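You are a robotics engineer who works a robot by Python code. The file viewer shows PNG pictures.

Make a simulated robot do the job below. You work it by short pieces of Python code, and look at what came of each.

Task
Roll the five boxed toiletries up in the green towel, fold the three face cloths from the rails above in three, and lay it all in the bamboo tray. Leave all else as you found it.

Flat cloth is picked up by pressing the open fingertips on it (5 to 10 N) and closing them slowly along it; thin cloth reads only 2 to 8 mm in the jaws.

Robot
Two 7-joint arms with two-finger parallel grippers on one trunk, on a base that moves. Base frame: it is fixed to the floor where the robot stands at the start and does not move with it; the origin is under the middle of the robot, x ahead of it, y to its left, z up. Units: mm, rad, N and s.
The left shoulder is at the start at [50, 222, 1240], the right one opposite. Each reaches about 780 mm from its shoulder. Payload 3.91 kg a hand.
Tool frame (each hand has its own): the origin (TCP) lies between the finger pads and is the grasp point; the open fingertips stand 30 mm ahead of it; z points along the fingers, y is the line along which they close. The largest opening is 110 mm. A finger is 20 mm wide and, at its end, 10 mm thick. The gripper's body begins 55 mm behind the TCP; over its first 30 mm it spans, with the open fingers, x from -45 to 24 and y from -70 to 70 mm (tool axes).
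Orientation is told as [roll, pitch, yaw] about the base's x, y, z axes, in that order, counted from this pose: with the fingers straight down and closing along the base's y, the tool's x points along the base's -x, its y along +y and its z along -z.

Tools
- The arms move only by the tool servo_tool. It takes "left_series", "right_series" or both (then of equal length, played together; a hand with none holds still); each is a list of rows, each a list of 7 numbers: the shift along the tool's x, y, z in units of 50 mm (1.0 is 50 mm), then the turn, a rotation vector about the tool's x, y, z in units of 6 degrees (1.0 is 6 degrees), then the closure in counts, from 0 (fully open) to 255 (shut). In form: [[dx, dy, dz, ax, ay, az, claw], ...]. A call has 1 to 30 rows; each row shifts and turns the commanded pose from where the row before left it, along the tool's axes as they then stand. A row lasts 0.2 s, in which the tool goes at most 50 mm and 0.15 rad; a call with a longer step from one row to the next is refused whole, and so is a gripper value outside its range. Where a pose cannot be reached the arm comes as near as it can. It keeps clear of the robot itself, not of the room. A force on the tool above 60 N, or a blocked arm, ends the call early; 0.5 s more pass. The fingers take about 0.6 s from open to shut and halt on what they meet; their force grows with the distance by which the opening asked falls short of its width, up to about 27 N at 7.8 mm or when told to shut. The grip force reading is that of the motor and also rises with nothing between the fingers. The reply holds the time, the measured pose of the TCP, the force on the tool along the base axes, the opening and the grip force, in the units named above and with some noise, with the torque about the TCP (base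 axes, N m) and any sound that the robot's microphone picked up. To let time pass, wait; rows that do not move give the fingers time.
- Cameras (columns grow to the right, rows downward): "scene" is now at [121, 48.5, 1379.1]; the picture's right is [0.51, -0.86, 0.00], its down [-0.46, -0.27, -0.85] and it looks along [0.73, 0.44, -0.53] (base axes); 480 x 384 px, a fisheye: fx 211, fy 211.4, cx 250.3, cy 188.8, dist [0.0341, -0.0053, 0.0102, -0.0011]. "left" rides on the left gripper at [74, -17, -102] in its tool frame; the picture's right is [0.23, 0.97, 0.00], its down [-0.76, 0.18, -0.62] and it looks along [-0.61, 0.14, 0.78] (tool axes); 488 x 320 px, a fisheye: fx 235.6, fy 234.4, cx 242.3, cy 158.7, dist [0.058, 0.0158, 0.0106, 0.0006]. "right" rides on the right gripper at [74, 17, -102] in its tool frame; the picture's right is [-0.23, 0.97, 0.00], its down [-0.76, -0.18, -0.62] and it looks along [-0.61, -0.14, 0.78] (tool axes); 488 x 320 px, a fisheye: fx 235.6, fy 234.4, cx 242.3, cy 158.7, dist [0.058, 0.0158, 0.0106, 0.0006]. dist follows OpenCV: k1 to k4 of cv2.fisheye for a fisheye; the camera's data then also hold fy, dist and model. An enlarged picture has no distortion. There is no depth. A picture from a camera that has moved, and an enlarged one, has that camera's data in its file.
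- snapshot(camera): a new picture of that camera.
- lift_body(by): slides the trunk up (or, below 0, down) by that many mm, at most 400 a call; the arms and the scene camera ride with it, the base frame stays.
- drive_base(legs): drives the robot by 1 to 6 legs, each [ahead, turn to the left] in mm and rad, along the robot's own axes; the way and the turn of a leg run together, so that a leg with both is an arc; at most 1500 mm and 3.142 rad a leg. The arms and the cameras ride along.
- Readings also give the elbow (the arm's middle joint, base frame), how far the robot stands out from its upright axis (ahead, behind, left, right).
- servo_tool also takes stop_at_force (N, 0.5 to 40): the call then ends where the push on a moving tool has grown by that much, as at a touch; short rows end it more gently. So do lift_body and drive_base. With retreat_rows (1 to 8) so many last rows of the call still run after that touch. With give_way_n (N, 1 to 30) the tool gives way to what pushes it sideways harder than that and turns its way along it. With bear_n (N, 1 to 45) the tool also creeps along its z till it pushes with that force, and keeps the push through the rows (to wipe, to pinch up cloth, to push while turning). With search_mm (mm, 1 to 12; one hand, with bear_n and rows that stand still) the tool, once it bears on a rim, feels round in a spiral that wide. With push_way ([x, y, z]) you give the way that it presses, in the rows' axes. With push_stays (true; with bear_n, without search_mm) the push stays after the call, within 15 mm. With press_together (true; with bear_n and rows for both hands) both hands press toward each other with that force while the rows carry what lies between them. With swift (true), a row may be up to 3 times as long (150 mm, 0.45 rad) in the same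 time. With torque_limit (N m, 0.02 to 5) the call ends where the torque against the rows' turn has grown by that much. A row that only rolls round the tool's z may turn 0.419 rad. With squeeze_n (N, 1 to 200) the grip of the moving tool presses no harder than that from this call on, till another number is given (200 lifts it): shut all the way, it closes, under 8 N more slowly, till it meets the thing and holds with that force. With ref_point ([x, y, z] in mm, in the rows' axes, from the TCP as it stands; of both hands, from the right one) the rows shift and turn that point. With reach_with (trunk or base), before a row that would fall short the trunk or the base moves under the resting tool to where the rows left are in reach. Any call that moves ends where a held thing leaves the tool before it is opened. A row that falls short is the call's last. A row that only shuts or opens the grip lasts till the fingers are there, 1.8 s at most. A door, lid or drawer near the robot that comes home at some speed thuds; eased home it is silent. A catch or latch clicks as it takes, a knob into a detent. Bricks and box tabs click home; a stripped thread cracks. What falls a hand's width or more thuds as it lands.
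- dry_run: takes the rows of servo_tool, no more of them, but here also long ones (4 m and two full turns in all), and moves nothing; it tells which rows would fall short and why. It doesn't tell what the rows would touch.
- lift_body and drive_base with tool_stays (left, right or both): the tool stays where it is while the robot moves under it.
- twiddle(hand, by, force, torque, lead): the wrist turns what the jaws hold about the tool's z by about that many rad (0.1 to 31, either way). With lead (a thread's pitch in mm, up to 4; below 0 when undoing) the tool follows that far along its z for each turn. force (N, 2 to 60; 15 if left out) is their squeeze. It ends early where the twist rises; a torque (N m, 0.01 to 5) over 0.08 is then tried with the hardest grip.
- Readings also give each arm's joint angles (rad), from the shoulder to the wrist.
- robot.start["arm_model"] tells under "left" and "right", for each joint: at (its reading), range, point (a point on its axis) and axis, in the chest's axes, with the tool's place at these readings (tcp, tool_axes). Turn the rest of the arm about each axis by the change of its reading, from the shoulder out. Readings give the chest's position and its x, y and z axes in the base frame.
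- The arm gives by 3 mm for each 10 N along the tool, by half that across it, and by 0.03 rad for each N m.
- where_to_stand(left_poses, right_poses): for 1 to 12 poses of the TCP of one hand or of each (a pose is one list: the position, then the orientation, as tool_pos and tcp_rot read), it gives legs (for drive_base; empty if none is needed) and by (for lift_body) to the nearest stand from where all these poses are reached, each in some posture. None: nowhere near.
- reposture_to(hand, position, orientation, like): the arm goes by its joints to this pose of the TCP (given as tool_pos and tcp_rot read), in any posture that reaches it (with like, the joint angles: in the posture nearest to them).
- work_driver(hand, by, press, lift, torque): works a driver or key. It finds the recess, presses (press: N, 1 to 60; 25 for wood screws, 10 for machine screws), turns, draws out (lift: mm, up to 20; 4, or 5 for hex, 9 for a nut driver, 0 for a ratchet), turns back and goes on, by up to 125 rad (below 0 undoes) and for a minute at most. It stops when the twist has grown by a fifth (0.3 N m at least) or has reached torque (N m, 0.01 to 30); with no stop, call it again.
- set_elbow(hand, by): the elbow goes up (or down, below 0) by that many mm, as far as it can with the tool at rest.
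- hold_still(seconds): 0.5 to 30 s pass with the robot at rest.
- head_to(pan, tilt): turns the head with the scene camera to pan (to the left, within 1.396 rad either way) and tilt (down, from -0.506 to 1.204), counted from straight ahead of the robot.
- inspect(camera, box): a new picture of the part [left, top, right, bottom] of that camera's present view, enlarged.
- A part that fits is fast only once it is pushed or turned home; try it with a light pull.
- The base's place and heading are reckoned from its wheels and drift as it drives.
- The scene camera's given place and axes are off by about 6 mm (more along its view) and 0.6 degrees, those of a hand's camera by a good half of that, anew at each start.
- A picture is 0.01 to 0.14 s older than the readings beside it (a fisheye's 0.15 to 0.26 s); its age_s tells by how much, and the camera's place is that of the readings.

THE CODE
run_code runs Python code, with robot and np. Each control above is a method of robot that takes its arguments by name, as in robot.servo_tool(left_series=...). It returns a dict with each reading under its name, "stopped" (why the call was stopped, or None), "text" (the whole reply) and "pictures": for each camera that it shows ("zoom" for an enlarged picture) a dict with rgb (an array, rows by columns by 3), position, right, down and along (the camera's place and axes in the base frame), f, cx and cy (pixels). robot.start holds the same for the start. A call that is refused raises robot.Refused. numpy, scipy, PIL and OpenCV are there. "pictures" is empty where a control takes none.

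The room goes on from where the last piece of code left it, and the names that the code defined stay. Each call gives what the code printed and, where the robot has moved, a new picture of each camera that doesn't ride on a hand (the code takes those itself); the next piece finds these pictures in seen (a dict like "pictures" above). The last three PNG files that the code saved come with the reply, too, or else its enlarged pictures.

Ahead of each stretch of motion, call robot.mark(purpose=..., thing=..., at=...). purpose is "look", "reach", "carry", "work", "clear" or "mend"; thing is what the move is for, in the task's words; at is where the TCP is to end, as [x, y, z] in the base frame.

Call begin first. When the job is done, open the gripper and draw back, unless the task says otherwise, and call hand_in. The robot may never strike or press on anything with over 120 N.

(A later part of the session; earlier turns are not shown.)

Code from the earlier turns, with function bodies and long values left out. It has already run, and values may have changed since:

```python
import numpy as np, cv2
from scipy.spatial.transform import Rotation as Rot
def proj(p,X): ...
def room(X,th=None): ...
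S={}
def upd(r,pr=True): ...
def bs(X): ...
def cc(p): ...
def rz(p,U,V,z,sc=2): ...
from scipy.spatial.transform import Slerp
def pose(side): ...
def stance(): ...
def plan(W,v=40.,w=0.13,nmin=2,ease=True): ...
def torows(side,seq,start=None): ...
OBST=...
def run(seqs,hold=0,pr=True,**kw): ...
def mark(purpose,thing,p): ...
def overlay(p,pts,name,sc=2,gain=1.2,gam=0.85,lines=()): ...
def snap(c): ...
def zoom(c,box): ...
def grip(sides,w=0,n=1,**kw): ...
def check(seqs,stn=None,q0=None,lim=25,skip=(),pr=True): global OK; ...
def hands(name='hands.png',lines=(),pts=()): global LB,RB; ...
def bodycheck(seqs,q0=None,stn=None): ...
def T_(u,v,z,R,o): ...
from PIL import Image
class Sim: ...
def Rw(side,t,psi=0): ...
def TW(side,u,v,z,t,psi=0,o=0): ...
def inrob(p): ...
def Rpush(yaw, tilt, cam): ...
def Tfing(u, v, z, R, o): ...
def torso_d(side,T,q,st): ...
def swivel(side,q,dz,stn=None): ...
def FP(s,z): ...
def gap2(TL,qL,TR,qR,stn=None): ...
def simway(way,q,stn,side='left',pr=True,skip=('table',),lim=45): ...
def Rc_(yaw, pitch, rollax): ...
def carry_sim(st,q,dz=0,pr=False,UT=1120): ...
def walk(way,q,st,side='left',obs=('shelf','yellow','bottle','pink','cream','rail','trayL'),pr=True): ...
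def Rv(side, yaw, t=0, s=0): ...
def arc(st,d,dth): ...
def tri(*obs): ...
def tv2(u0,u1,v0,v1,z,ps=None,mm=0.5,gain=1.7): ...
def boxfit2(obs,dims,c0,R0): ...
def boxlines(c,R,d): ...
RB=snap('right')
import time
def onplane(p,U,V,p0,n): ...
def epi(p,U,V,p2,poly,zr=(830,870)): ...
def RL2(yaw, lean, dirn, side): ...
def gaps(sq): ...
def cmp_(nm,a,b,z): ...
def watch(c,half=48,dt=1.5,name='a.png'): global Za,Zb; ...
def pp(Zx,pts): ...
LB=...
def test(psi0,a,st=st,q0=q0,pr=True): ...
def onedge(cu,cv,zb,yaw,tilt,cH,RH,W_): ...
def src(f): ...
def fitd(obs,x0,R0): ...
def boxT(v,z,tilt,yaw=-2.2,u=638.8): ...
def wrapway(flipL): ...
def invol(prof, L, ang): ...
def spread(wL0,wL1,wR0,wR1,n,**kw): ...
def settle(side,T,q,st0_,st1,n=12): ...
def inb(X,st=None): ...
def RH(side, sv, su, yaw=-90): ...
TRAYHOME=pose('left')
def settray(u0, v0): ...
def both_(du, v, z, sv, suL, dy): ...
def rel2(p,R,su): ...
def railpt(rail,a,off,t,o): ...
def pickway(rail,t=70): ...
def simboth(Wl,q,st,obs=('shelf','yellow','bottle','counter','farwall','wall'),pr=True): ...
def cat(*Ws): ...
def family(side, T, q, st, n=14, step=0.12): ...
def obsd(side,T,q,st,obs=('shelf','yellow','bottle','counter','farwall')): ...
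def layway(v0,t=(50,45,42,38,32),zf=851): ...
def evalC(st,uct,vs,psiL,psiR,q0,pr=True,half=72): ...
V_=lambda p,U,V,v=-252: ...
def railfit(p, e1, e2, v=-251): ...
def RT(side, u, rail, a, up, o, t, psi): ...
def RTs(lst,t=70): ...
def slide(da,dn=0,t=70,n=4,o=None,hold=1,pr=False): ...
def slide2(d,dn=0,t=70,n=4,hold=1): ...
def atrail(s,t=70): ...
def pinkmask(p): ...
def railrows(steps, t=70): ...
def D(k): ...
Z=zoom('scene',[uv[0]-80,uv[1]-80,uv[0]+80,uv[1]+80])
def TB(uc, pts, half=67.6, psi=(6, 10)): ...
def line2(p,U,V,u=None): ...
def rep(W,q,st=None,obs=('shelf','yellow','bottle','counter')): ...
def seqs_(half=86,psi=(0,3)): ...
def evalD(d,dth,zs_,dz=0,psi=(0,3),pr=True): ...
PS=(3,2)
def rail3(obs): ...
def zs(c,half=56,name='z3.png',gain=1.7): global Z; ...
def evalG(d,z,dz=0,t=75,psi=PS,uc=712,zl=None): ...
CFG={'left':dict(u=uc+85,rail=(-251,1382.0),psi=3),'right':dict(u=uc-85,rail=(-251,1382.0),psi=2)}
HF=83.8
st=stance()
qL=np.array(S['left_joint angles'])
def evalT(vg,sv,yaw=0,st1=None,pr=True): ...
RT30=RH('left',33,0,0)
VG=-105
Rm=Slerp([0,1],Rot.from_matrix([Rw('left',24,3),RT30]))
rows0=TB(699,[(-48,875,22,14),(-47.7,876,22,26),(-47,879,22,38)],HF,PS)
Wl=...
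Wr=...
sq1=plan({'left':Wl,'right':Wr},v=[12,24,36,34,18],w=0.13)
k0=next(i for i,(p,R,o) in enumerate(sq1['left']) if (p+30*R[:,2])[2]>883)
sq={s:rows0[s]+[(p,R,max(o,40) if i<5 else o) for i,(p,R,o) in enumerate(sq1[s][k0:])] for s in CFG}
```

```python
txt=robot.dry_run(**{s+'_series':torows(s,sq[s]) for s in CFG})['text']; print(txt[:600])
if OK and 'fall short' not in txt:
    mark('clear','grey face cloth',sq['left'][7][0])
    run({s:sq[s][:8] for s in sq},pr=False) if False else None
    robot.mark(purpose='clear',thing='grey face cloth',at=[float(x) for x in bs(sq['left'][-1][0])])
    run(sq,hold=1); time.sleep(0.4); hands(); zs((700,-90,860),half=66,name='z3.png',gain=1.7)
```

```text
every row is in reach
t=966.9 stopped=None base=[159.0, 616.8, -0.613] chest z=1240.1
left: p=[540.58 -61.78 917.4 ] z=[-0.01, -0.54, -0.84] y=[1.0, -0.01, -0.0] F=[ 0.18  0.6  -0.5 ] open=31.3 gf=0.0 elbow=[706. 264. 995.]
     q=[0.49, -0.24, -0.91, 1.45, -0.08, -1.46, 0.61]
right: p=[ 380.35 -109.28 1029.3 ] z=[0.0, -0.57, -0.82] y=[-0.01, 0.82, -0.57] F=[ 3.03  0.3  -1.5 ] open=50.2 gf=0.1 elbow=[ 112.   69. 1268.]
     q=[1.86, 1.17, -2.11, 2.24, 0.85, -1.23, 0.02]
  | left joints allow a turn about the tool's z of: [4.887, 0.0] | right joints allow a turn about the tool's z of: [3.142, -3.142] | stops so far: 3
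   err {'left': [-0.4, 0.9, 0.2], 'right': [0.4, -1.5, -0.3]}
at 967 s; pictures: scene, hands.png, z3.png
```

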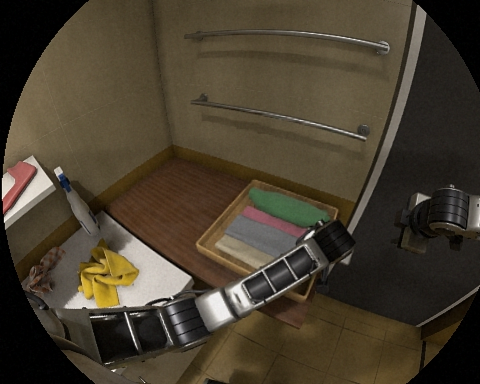

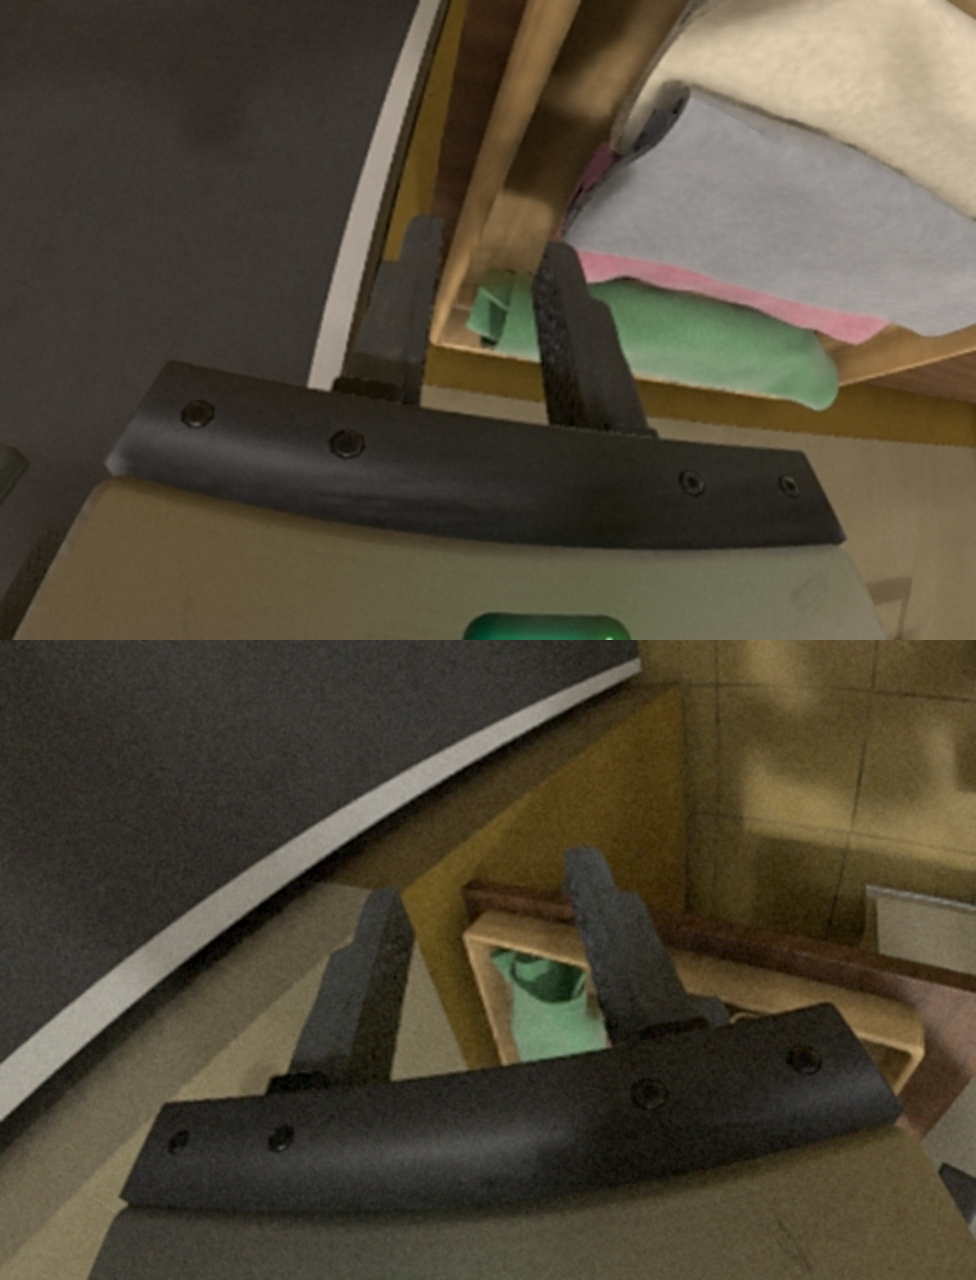

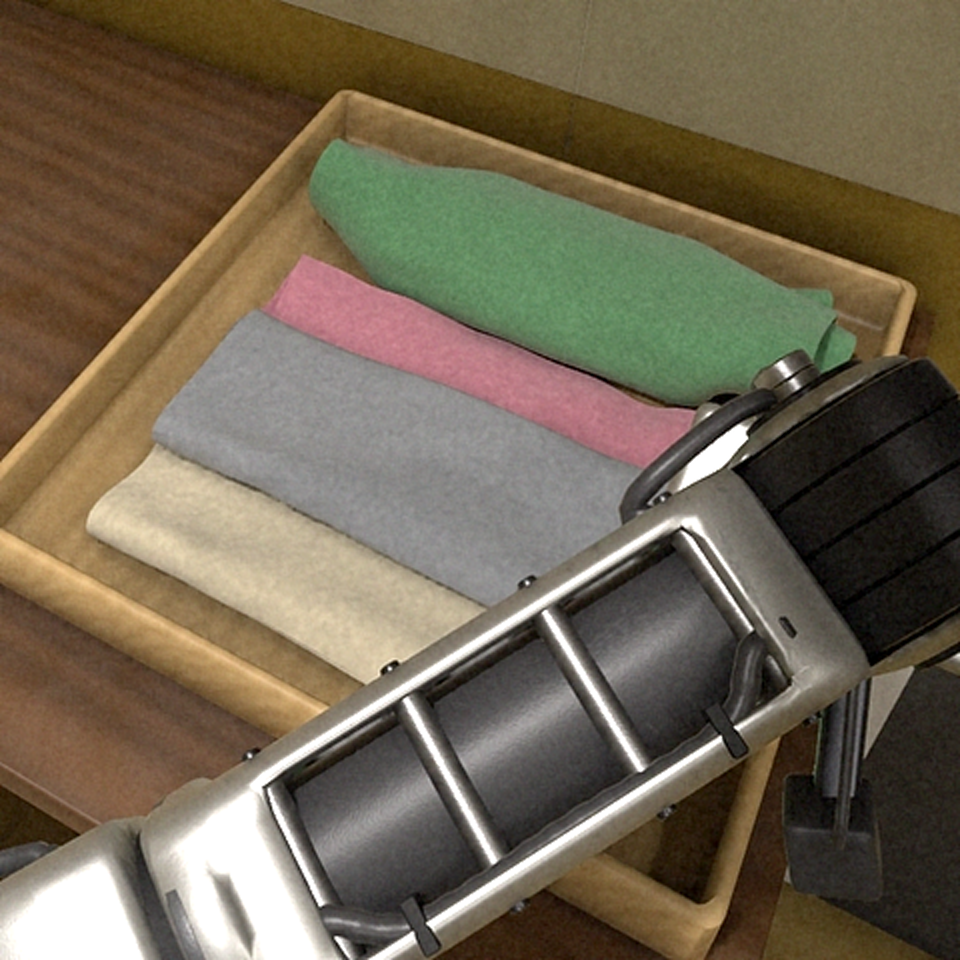

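```python
print('grey',[rz(Z,U,V,868).round(0).tolist() for U,V in[(152,435),(330,515),(470,592),(255,312),(450,388),(630,462)]])
print('wall top edges',[rz(LB,U,V,870).round(1).tolist() for U,V in[(527,5),(562,5),(485,170),(510,170),(432,342)]])
Zr=zoom('right',[235,140,315,215]); overlay(Zr,[],'b.png',gain=2.0); Zl=zoom('left',[215,0,365,185]); overlay(Zl,[],'a.png',gain=1.4,lines=[[[536,-284,870],[536,61,870]],[[545,-275,870],[545,52,870]]]);
```

```text
grey [[820.0, -18.0, 868.0], [729.0, -20.0, 868.0], [662.0, -15.0, 868.0], [818.0, -106.0, 868.0], [713.0, -109.0, 868.0], [626.0, -110.0, 868.0]]
wall top edges [[532.0, -4.1, 870.0], [539.0, -1.8, 870.0], [534.2, -66.0, 870.0], [541.8, -63.3, 870.0], [533.4, -279.9, 870.0]]
at 967 s; pictures: b.png, a.png
```

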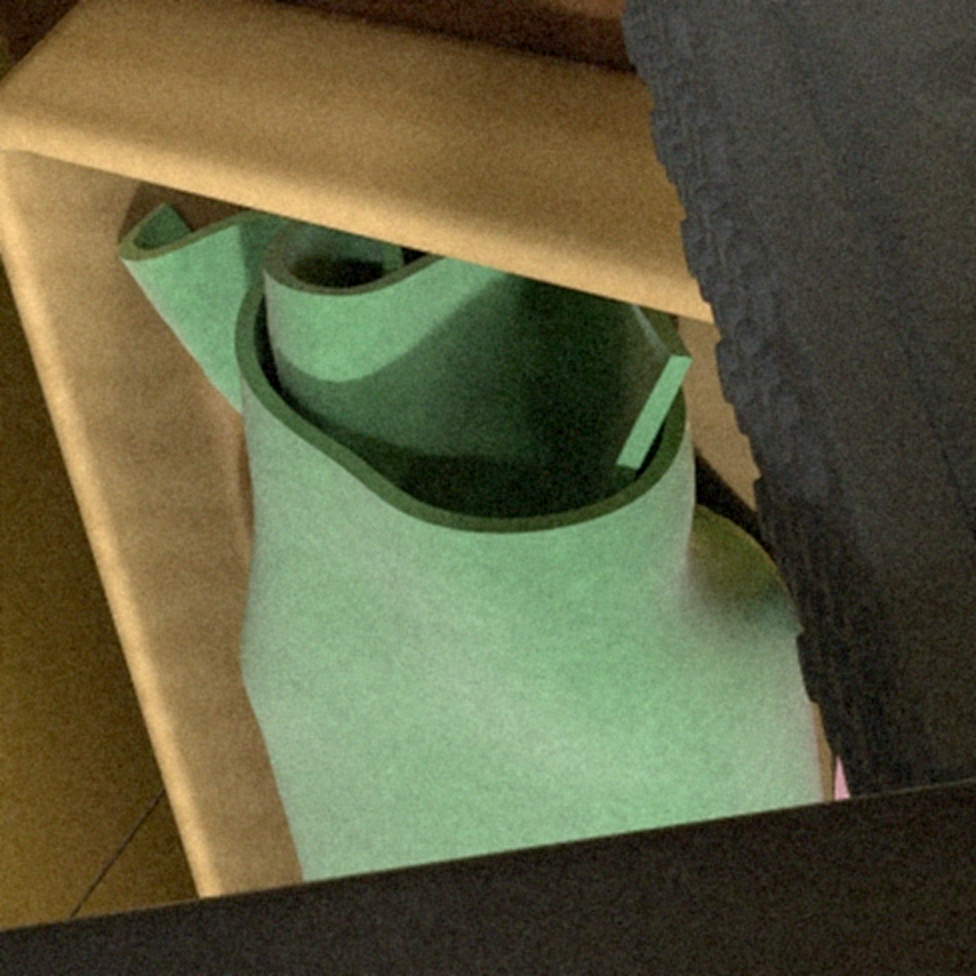

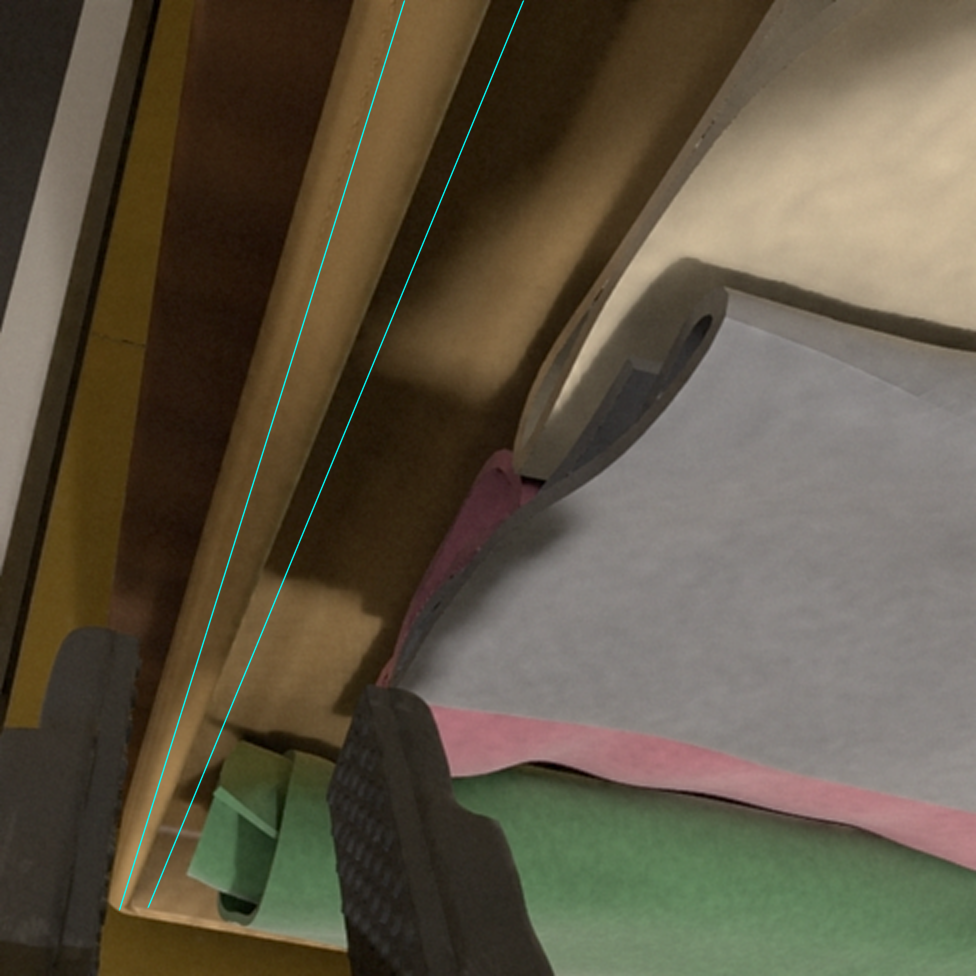

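```python
VG=-110
sq=plan({'left':[T_(537.5,VG+22,880,RT30,28),T_(537.2,VG,851,RT30,26)]},v=[10,9]); check(sq,lim=15,skip=('table',)); bodycheck(sq)
q1=check(sq,pr=False,skip=('table',))
F0=room(S['left_wrist_force'])
if OK:
    mark('reach','bamboo tray',sq['left'][-1][0]); run(sq,pr=False)
    grip(['left'],0,n=1,squeeze_n=200); grip(['left'],0,n=1) if S['left_gripper_force']<15 else None
    print(pose('left')[0],S['left_opening'],S['left_gripper_force'],room(S['left_wrist_force'])-F0)
    time.sleep(0.3); hands()
```

```text
left rows 8 ikerr 0.0001 margin 0.11 J 2 q [0.54, -0.29, -0.89, 1.18, -0.08, -1.27, 0.63] elbow [ 696.  249. 1006.]
     {('tip', 'load'): (9.8, 0), ('tip', 'trayN'): (7.2, 7), ('fing', 'load'): (9.0, 3)}
  torso left {'elbow': (29, 0)}
[537.66 -93.82 875.9 ] 6.8 27.3 [-0.53  1.85  0.5 ]
at 969 s; pictures: scene, hands.png
```

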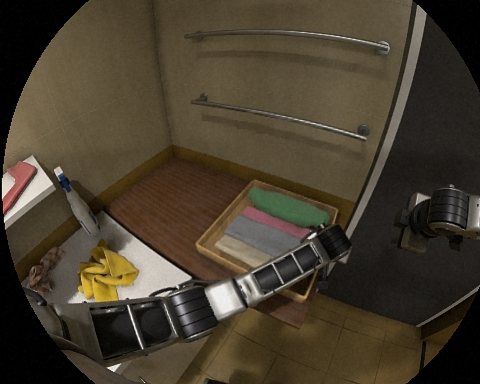

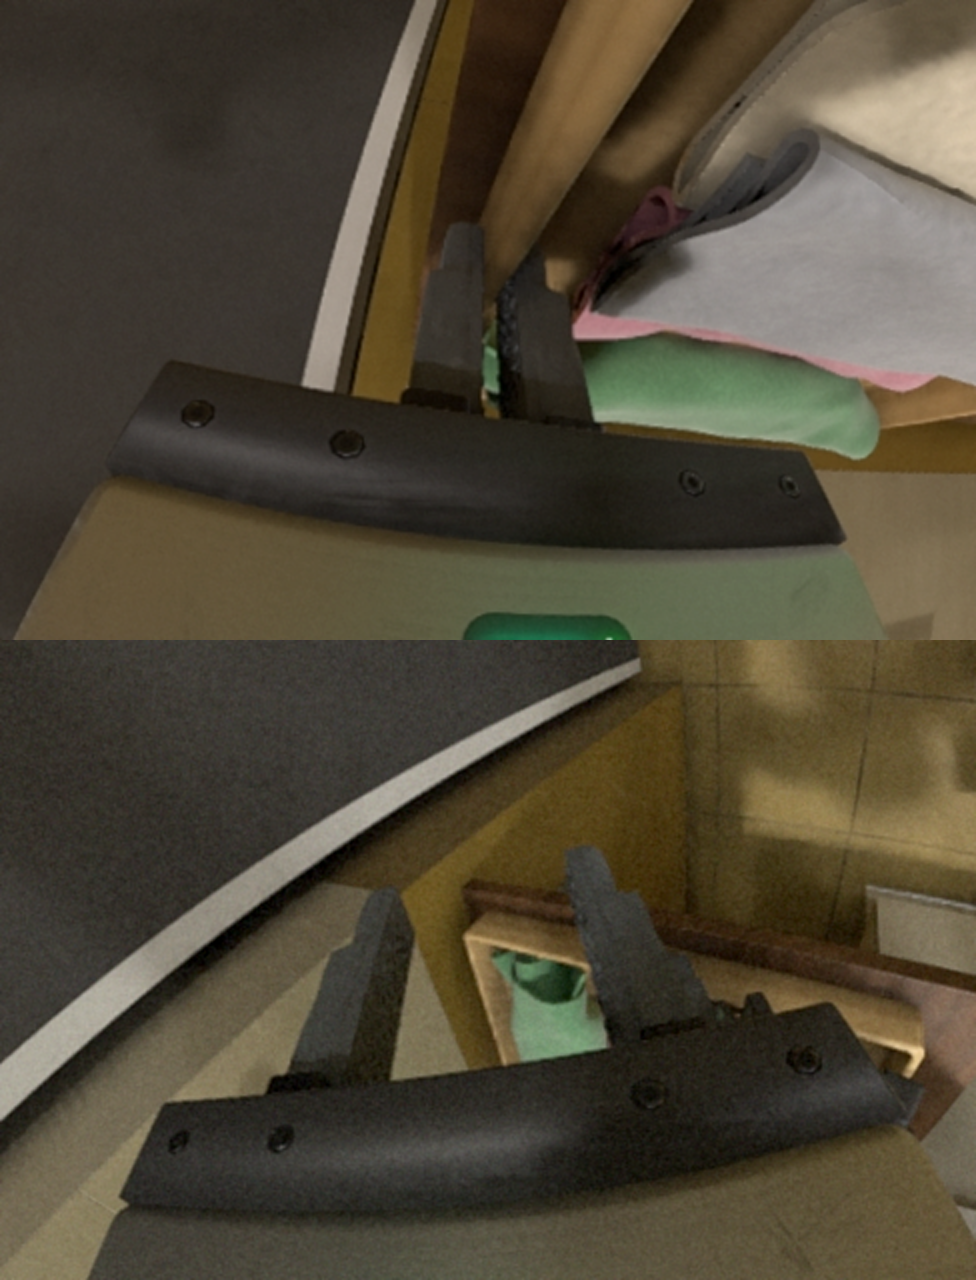

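```python
p0,R0=pose('left'); d=np.array([966.5-537.6,20.5,0.5])
N=29; tt=np.linspace(0,1,N+1)[1:]; ss=tt*tt*(3-2*tt)
sq={'left':[(p0+np.array([d[0]*k,d[1]*min(1,k*1.6),d[2]*min(1,k*5)]),R0,0) for k in ss]}
check(sq,lim=65,skip=('table','load','trayN','trayL','trayR','trayF'))
if OK:
    mark('carry','bamboo tray',sq['left'][-1][0]); run(sq,hold=1); print(room(S['left_wrist_force'])-F0)
    time.sleep(0.4); hands(); P0=snap('scene')
    home=[[970,-264,870],[1301,-264,870],[1301,82,870],[970,82,870],[970,-264,870]]
    uv=proj(cc(P0),bs(np.array([1130,-90,850.])))[0]; Z=zoom('scene',[uv[0]-60,uv[1]-60,uv[0]+60,uv[1]+60]); overlay(Z,[],'z3.png',gain=1.8,lines=[home])
```

```text
left rows 29 ikerr 0.0 margin 0.14 J 2 q [0.62, 0.51, -0.51, 1.22, 0.75, -1.05, -0.12] elbow [ 925.  316. 1036.]
     {}
t=975.8 stopped=None base=[159.0, 616.8, -0.613] chest z=1240.1
left: p=[966.01 -69.84 876.3 ] z=[0.0, -0.55, -0.84] y=[1.0, 0.0, -0.0] F=[-4.34 -0.23 -1.6 ] open=6.8 gf=26.7 elbow=[ 925.  319. 1034.]
     q=[0.61, 0.51, -0.5, 1.24, 0.74, -1.06, -0.11]
right: p=[ 380.72 -109.29 1029.1 ] z=[0.0, -0.57, -0.82] y=[-0.0, 0.82, -0.57] F=[ 2.79  0.47 -1.1 ] open=50.2 gf=0.1 elbow=[ 112.   69. 1268.]
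     q=[1.86, 1.17, -2.12, 2.24, 0.85, -1.23, 0.02]
  | left joints allow a turn about the tool's z of: [3.142, -4.014] | stops so far: 3
   err {'left': [-0.5, 3.5, -0.1]}
[-4.52 -0.83 -1.1 ]
at 976 s; pictures: scene, hands.png, z3.png
```

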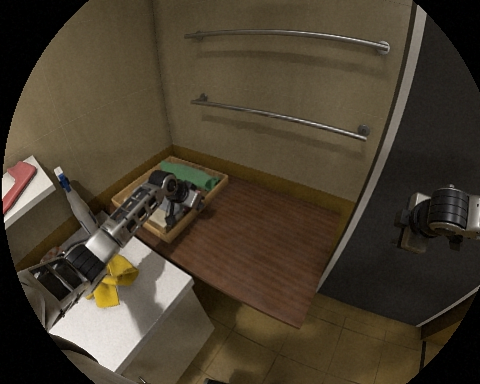

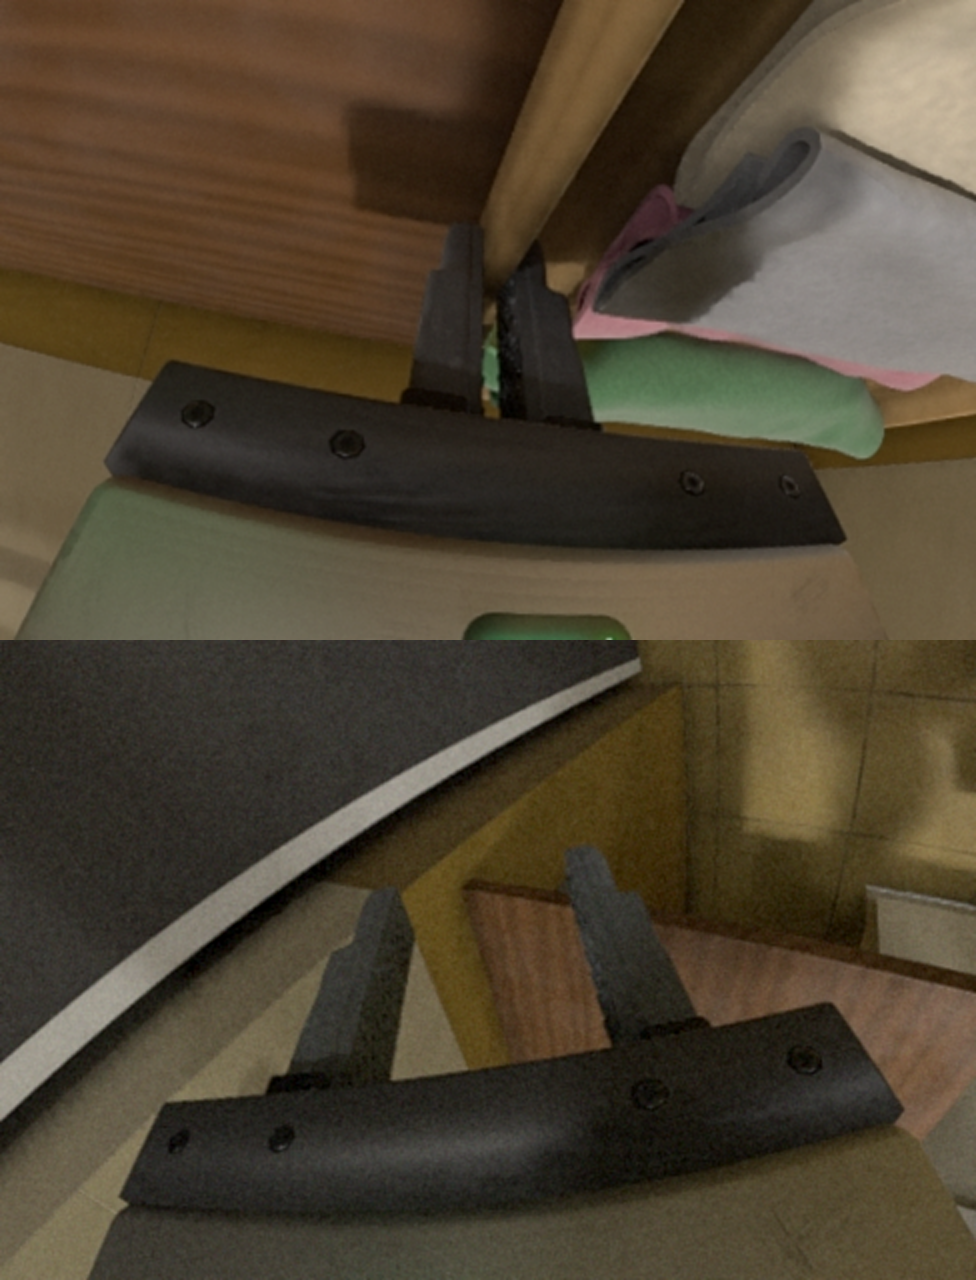

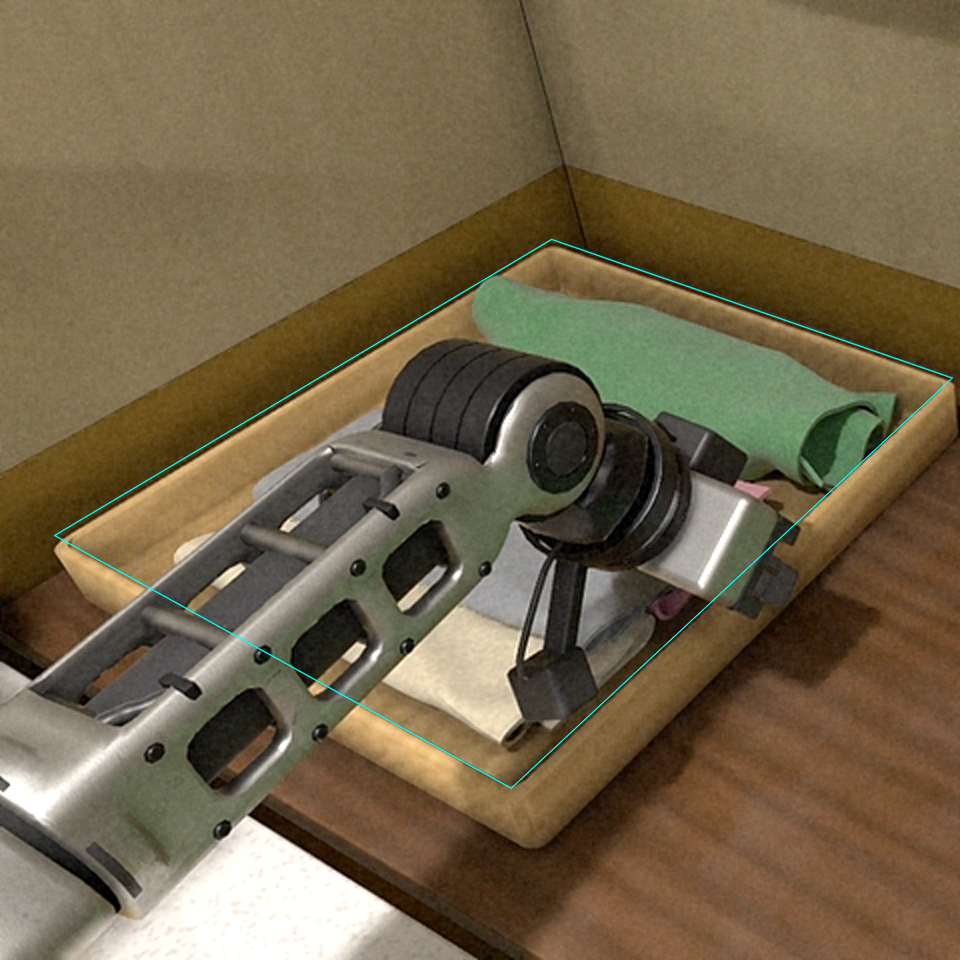

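```python
settray(964,-260); OBST['load']=([1003,-245,830],[1260,58,886])
p0,R0=pose('left'); zt=R0[:,2]
rows0=[(p0+np.array([-0.5,0,0]),R0,18),(p0+np.array([-1,0,0]),R0,28)]
Rend=Slerp([0,1],Rot.from_matrix([R0,Rw('left',35,3)]))(0.3).as_matrix()
sq1=plan({'left':[(p0-50*zt,R0,28),(p0-75*zt+np.array([-60,-5,25]),R0,36),T_(740,-50,985,Rend,50)]},v=[14,26,30])
sq={'left':rows0+[(p,R,max(o,28)) for p,R,o in sq1['left']]}
check(sq,lim=65,skip=('table','trayL','trayR','trayF')); bodycheck(sq)
if OK:
    mark('clear','bamboo tray',sq['left'][-1][0]); run(sq,hold=1)
    time.sleep(0.5); P0=snap('scene'); overlay(P0,[],'s.png',gain=1.5); ZF=zs((1130,-90,850),half=56,name='z3.png',gain=1.9)
```

```text
left rows 16 ikerr 0.0 margin 0.37 J 6 q [0.74, 0.38, -0.82, 1.93, 0.49, -1.64, 0.16] elbow [ 896.  272. 1040.]
     {('tip', 'trayN'): (1.5, 0), ('tip', 'load'): (12.9, 2), ('fing', 'trayN'): (15.5, 0), ('fing', 'load'): (9.0, 2), ('bar', 'load'): (23.3, 1), ('bar', 'trayN'): (61.1, 1), ('car', 'load'): (27.3, 1), ('car', 'trayN'): (63.8, 1), ('box', 'load'): (64.0, 0), ('cam', 'trayN'): (34.3, 0), ('cam', 'load'): (45.6, 0), ('stalk', 'trayN'): (64.9, 0)}
  torso left {}
t=979.8 stopped=None base=[159.0, 616.8, -0.613] chest z=1240.1
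left: p=[ 739.19  -33.62 1011.2 ] z=[0.02, -0.55, -0.84] y=[0.89, -0.37, 0.26] F=[ 2.42  0.98 -1.1 ] open=50.0 gf=0.0 elbow=[ 895.  272. 1040.]
     q=[0.74, 0.37, -0.82, 1.93, 0.49, -1.64, 0.15]
right: p=[ 380.69 -109.16 1029.2 ] z=[0.0, -0.57, -0.82] y=[-0.0, 0.82, -0.57] F=[ 2.81  0.33 -1.2 ] open=50.2 gf=0.0 elbow=[ 112.   69. 1268.]
     q=[1.86, 1.17, -2.12, 2.24, 0.85, -1.23, 0.02]
  | left joints allow a turn about the tool's z of: [4.189, -2.269] | stops so far: 3
   err {'left': [-0.2, -0.0, 1.1]}
at 980 s; pictures: scene, s.png, z3.png
```

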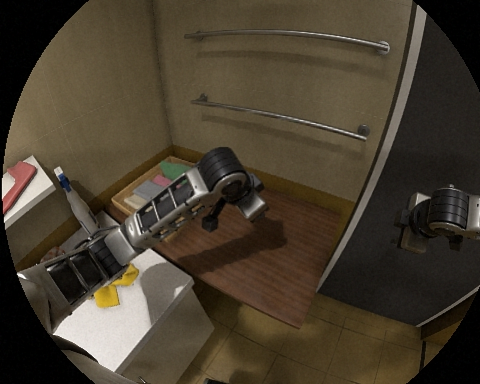

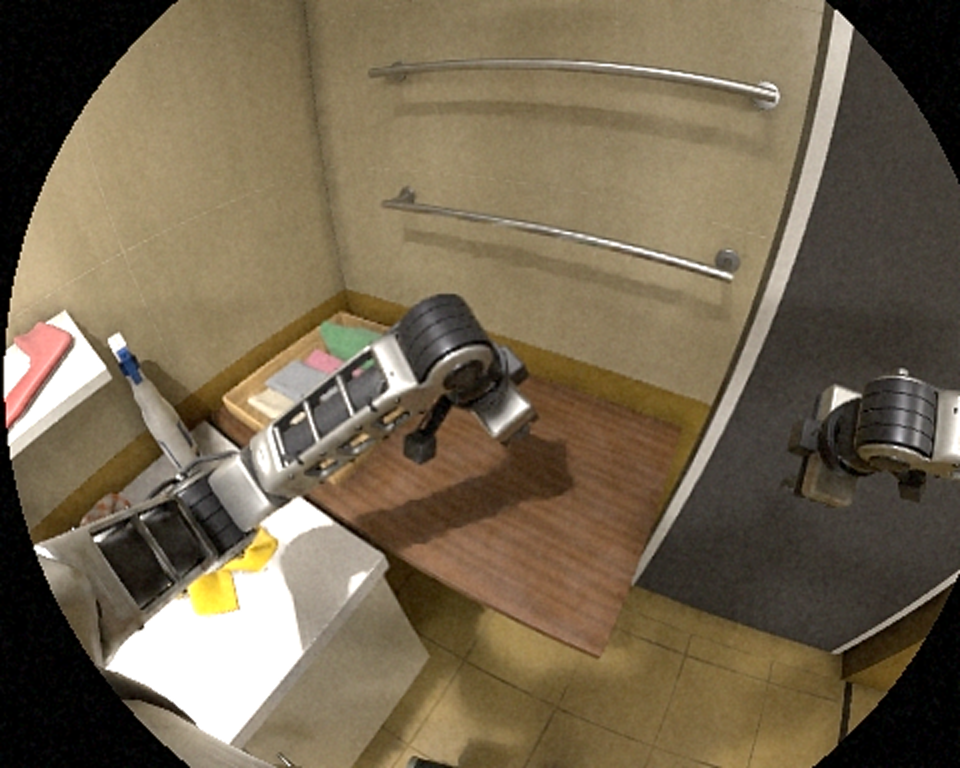

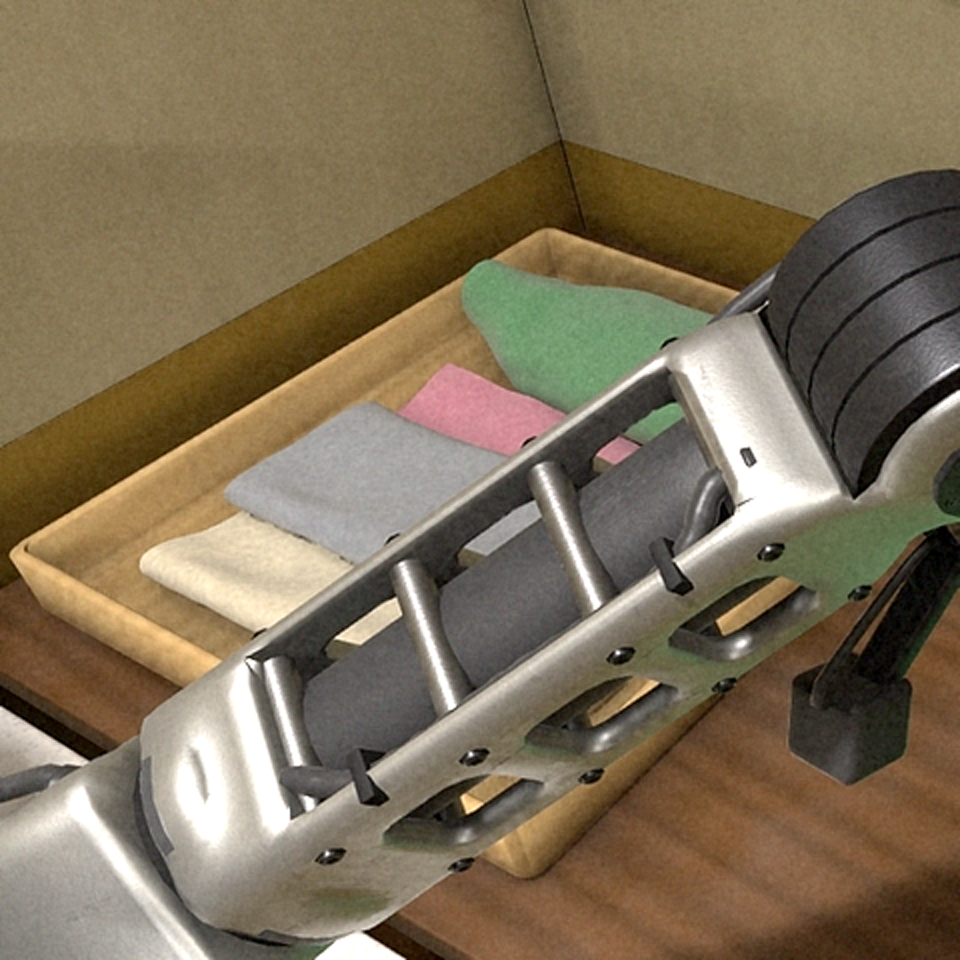

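```python
hands(); La,Ra=LB,RB; Za=ZF
upd(robot.hold_still(seconds=5),False)
hands(); Zb=zs((1130,-90,850),half=56,name='z3.png',gain=1.9)
g=lambda p: cv2.GaussianBlur(p['rgb'].astype(np.float32),(0,0),3)
dd=np.abs(g(Za)/g(Za).mean()-g(Zb)/g(Zb).mean()).max(2); print('changed px',int((dd>0.25).sum()),dd.max().round(2))
P_=robot.start['pictures']['scene']; Image.fromarray(P_['rgb']).resize((960,768),Image.BICUBIC).save('start.png')
```

```text
changed px 0 0.14
at 985 s; pictures: scene, hands.png, z3.png, start.png
```

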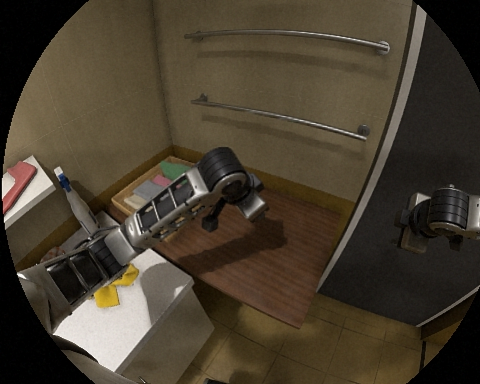

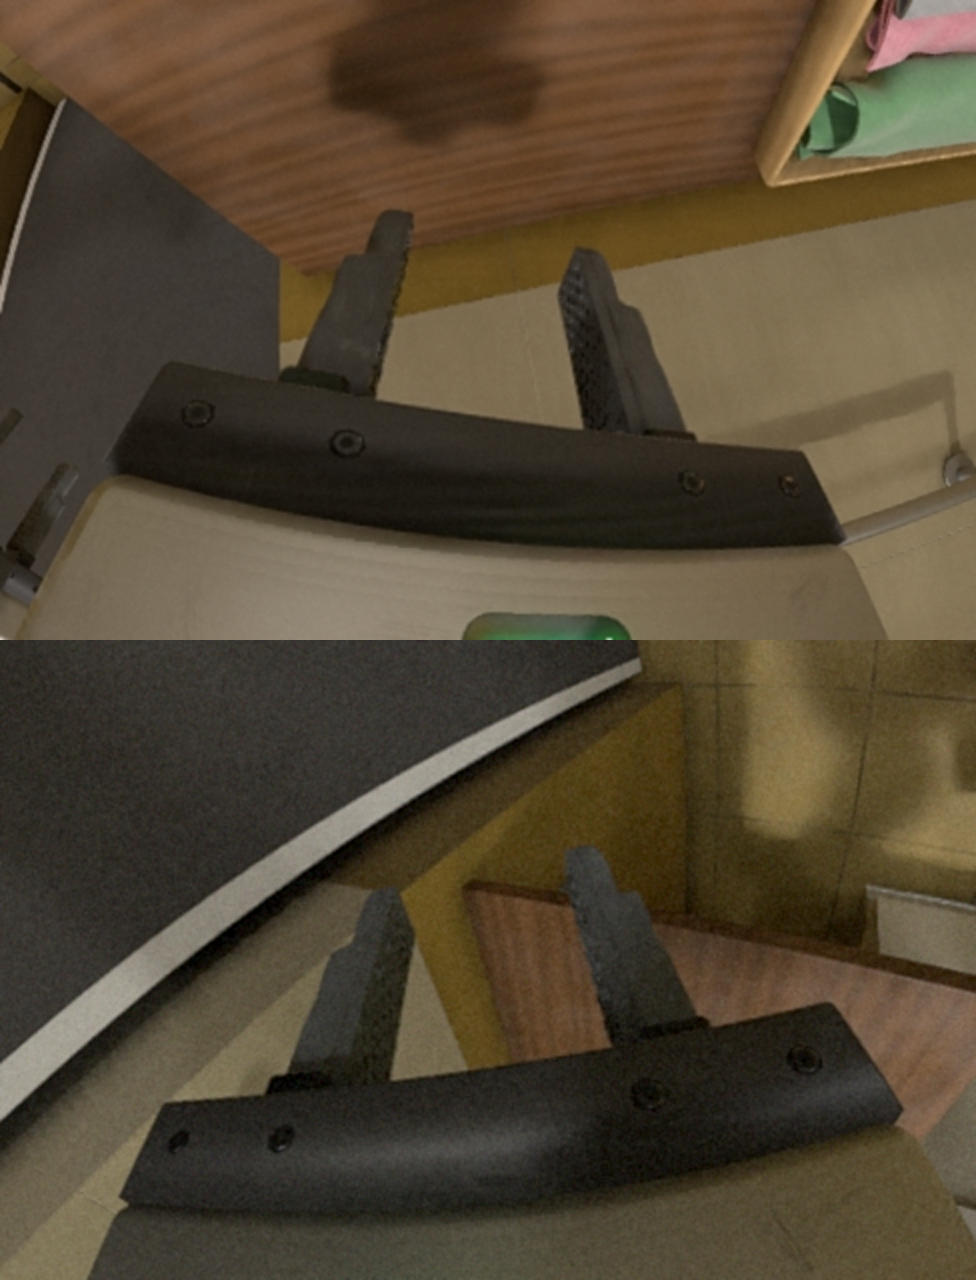

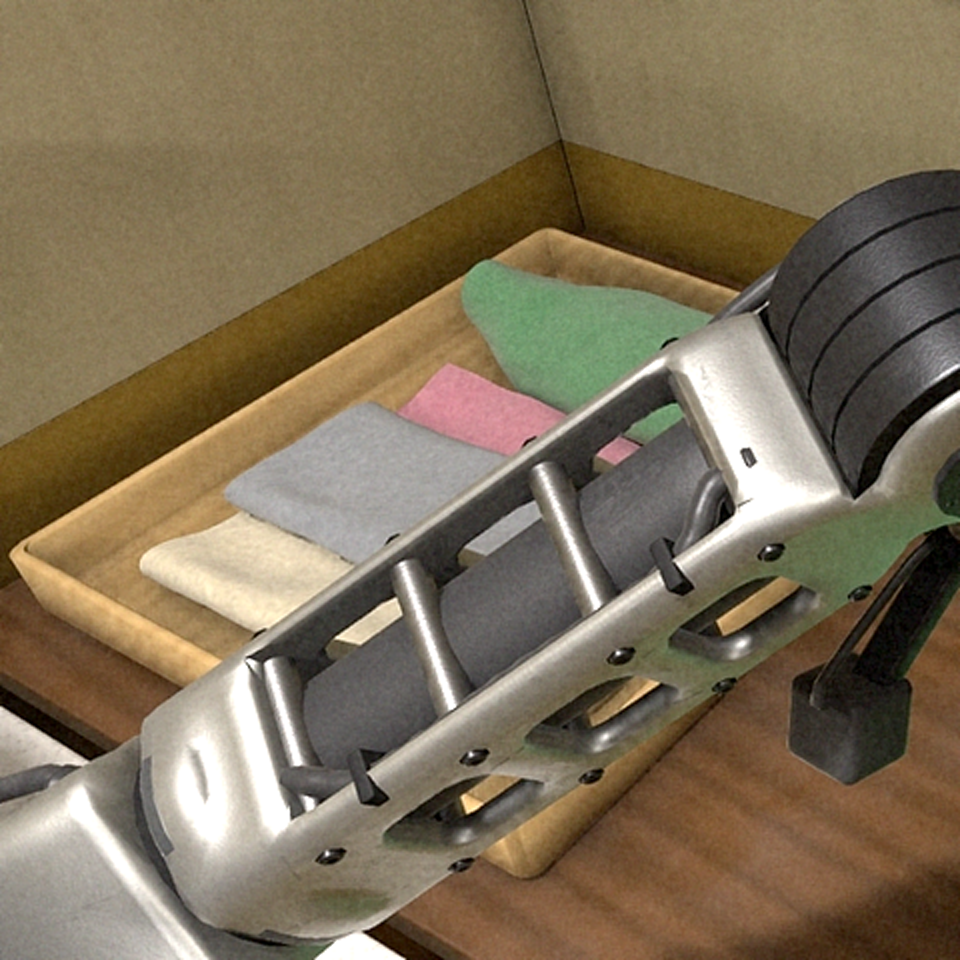

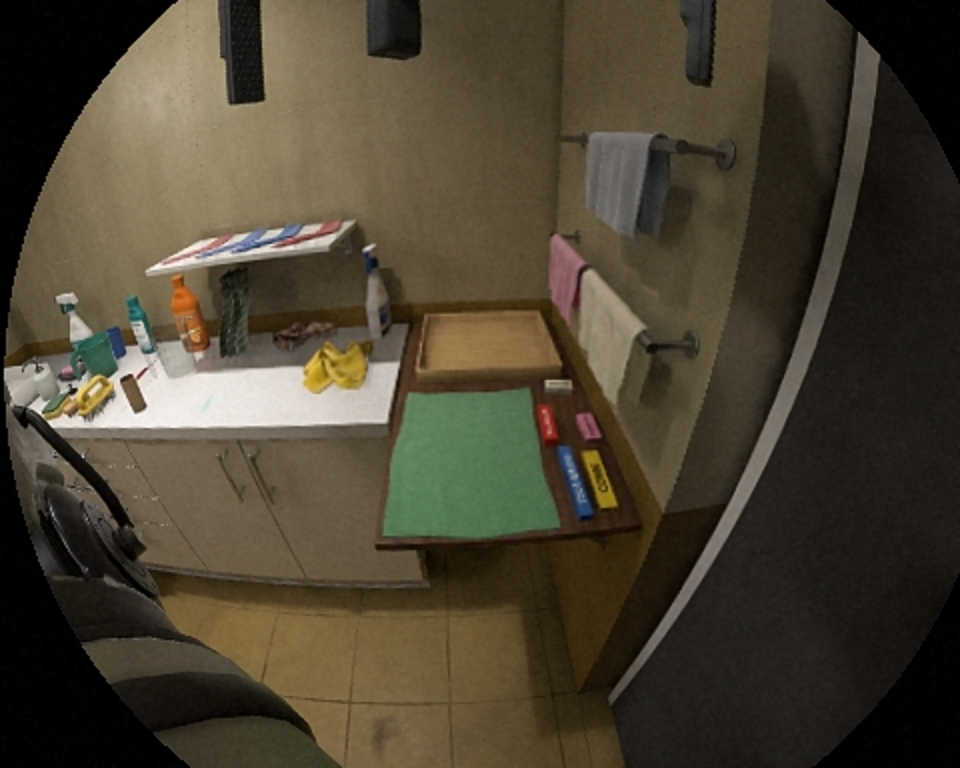

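Request:
hand_in()

```text
Handed in.
```

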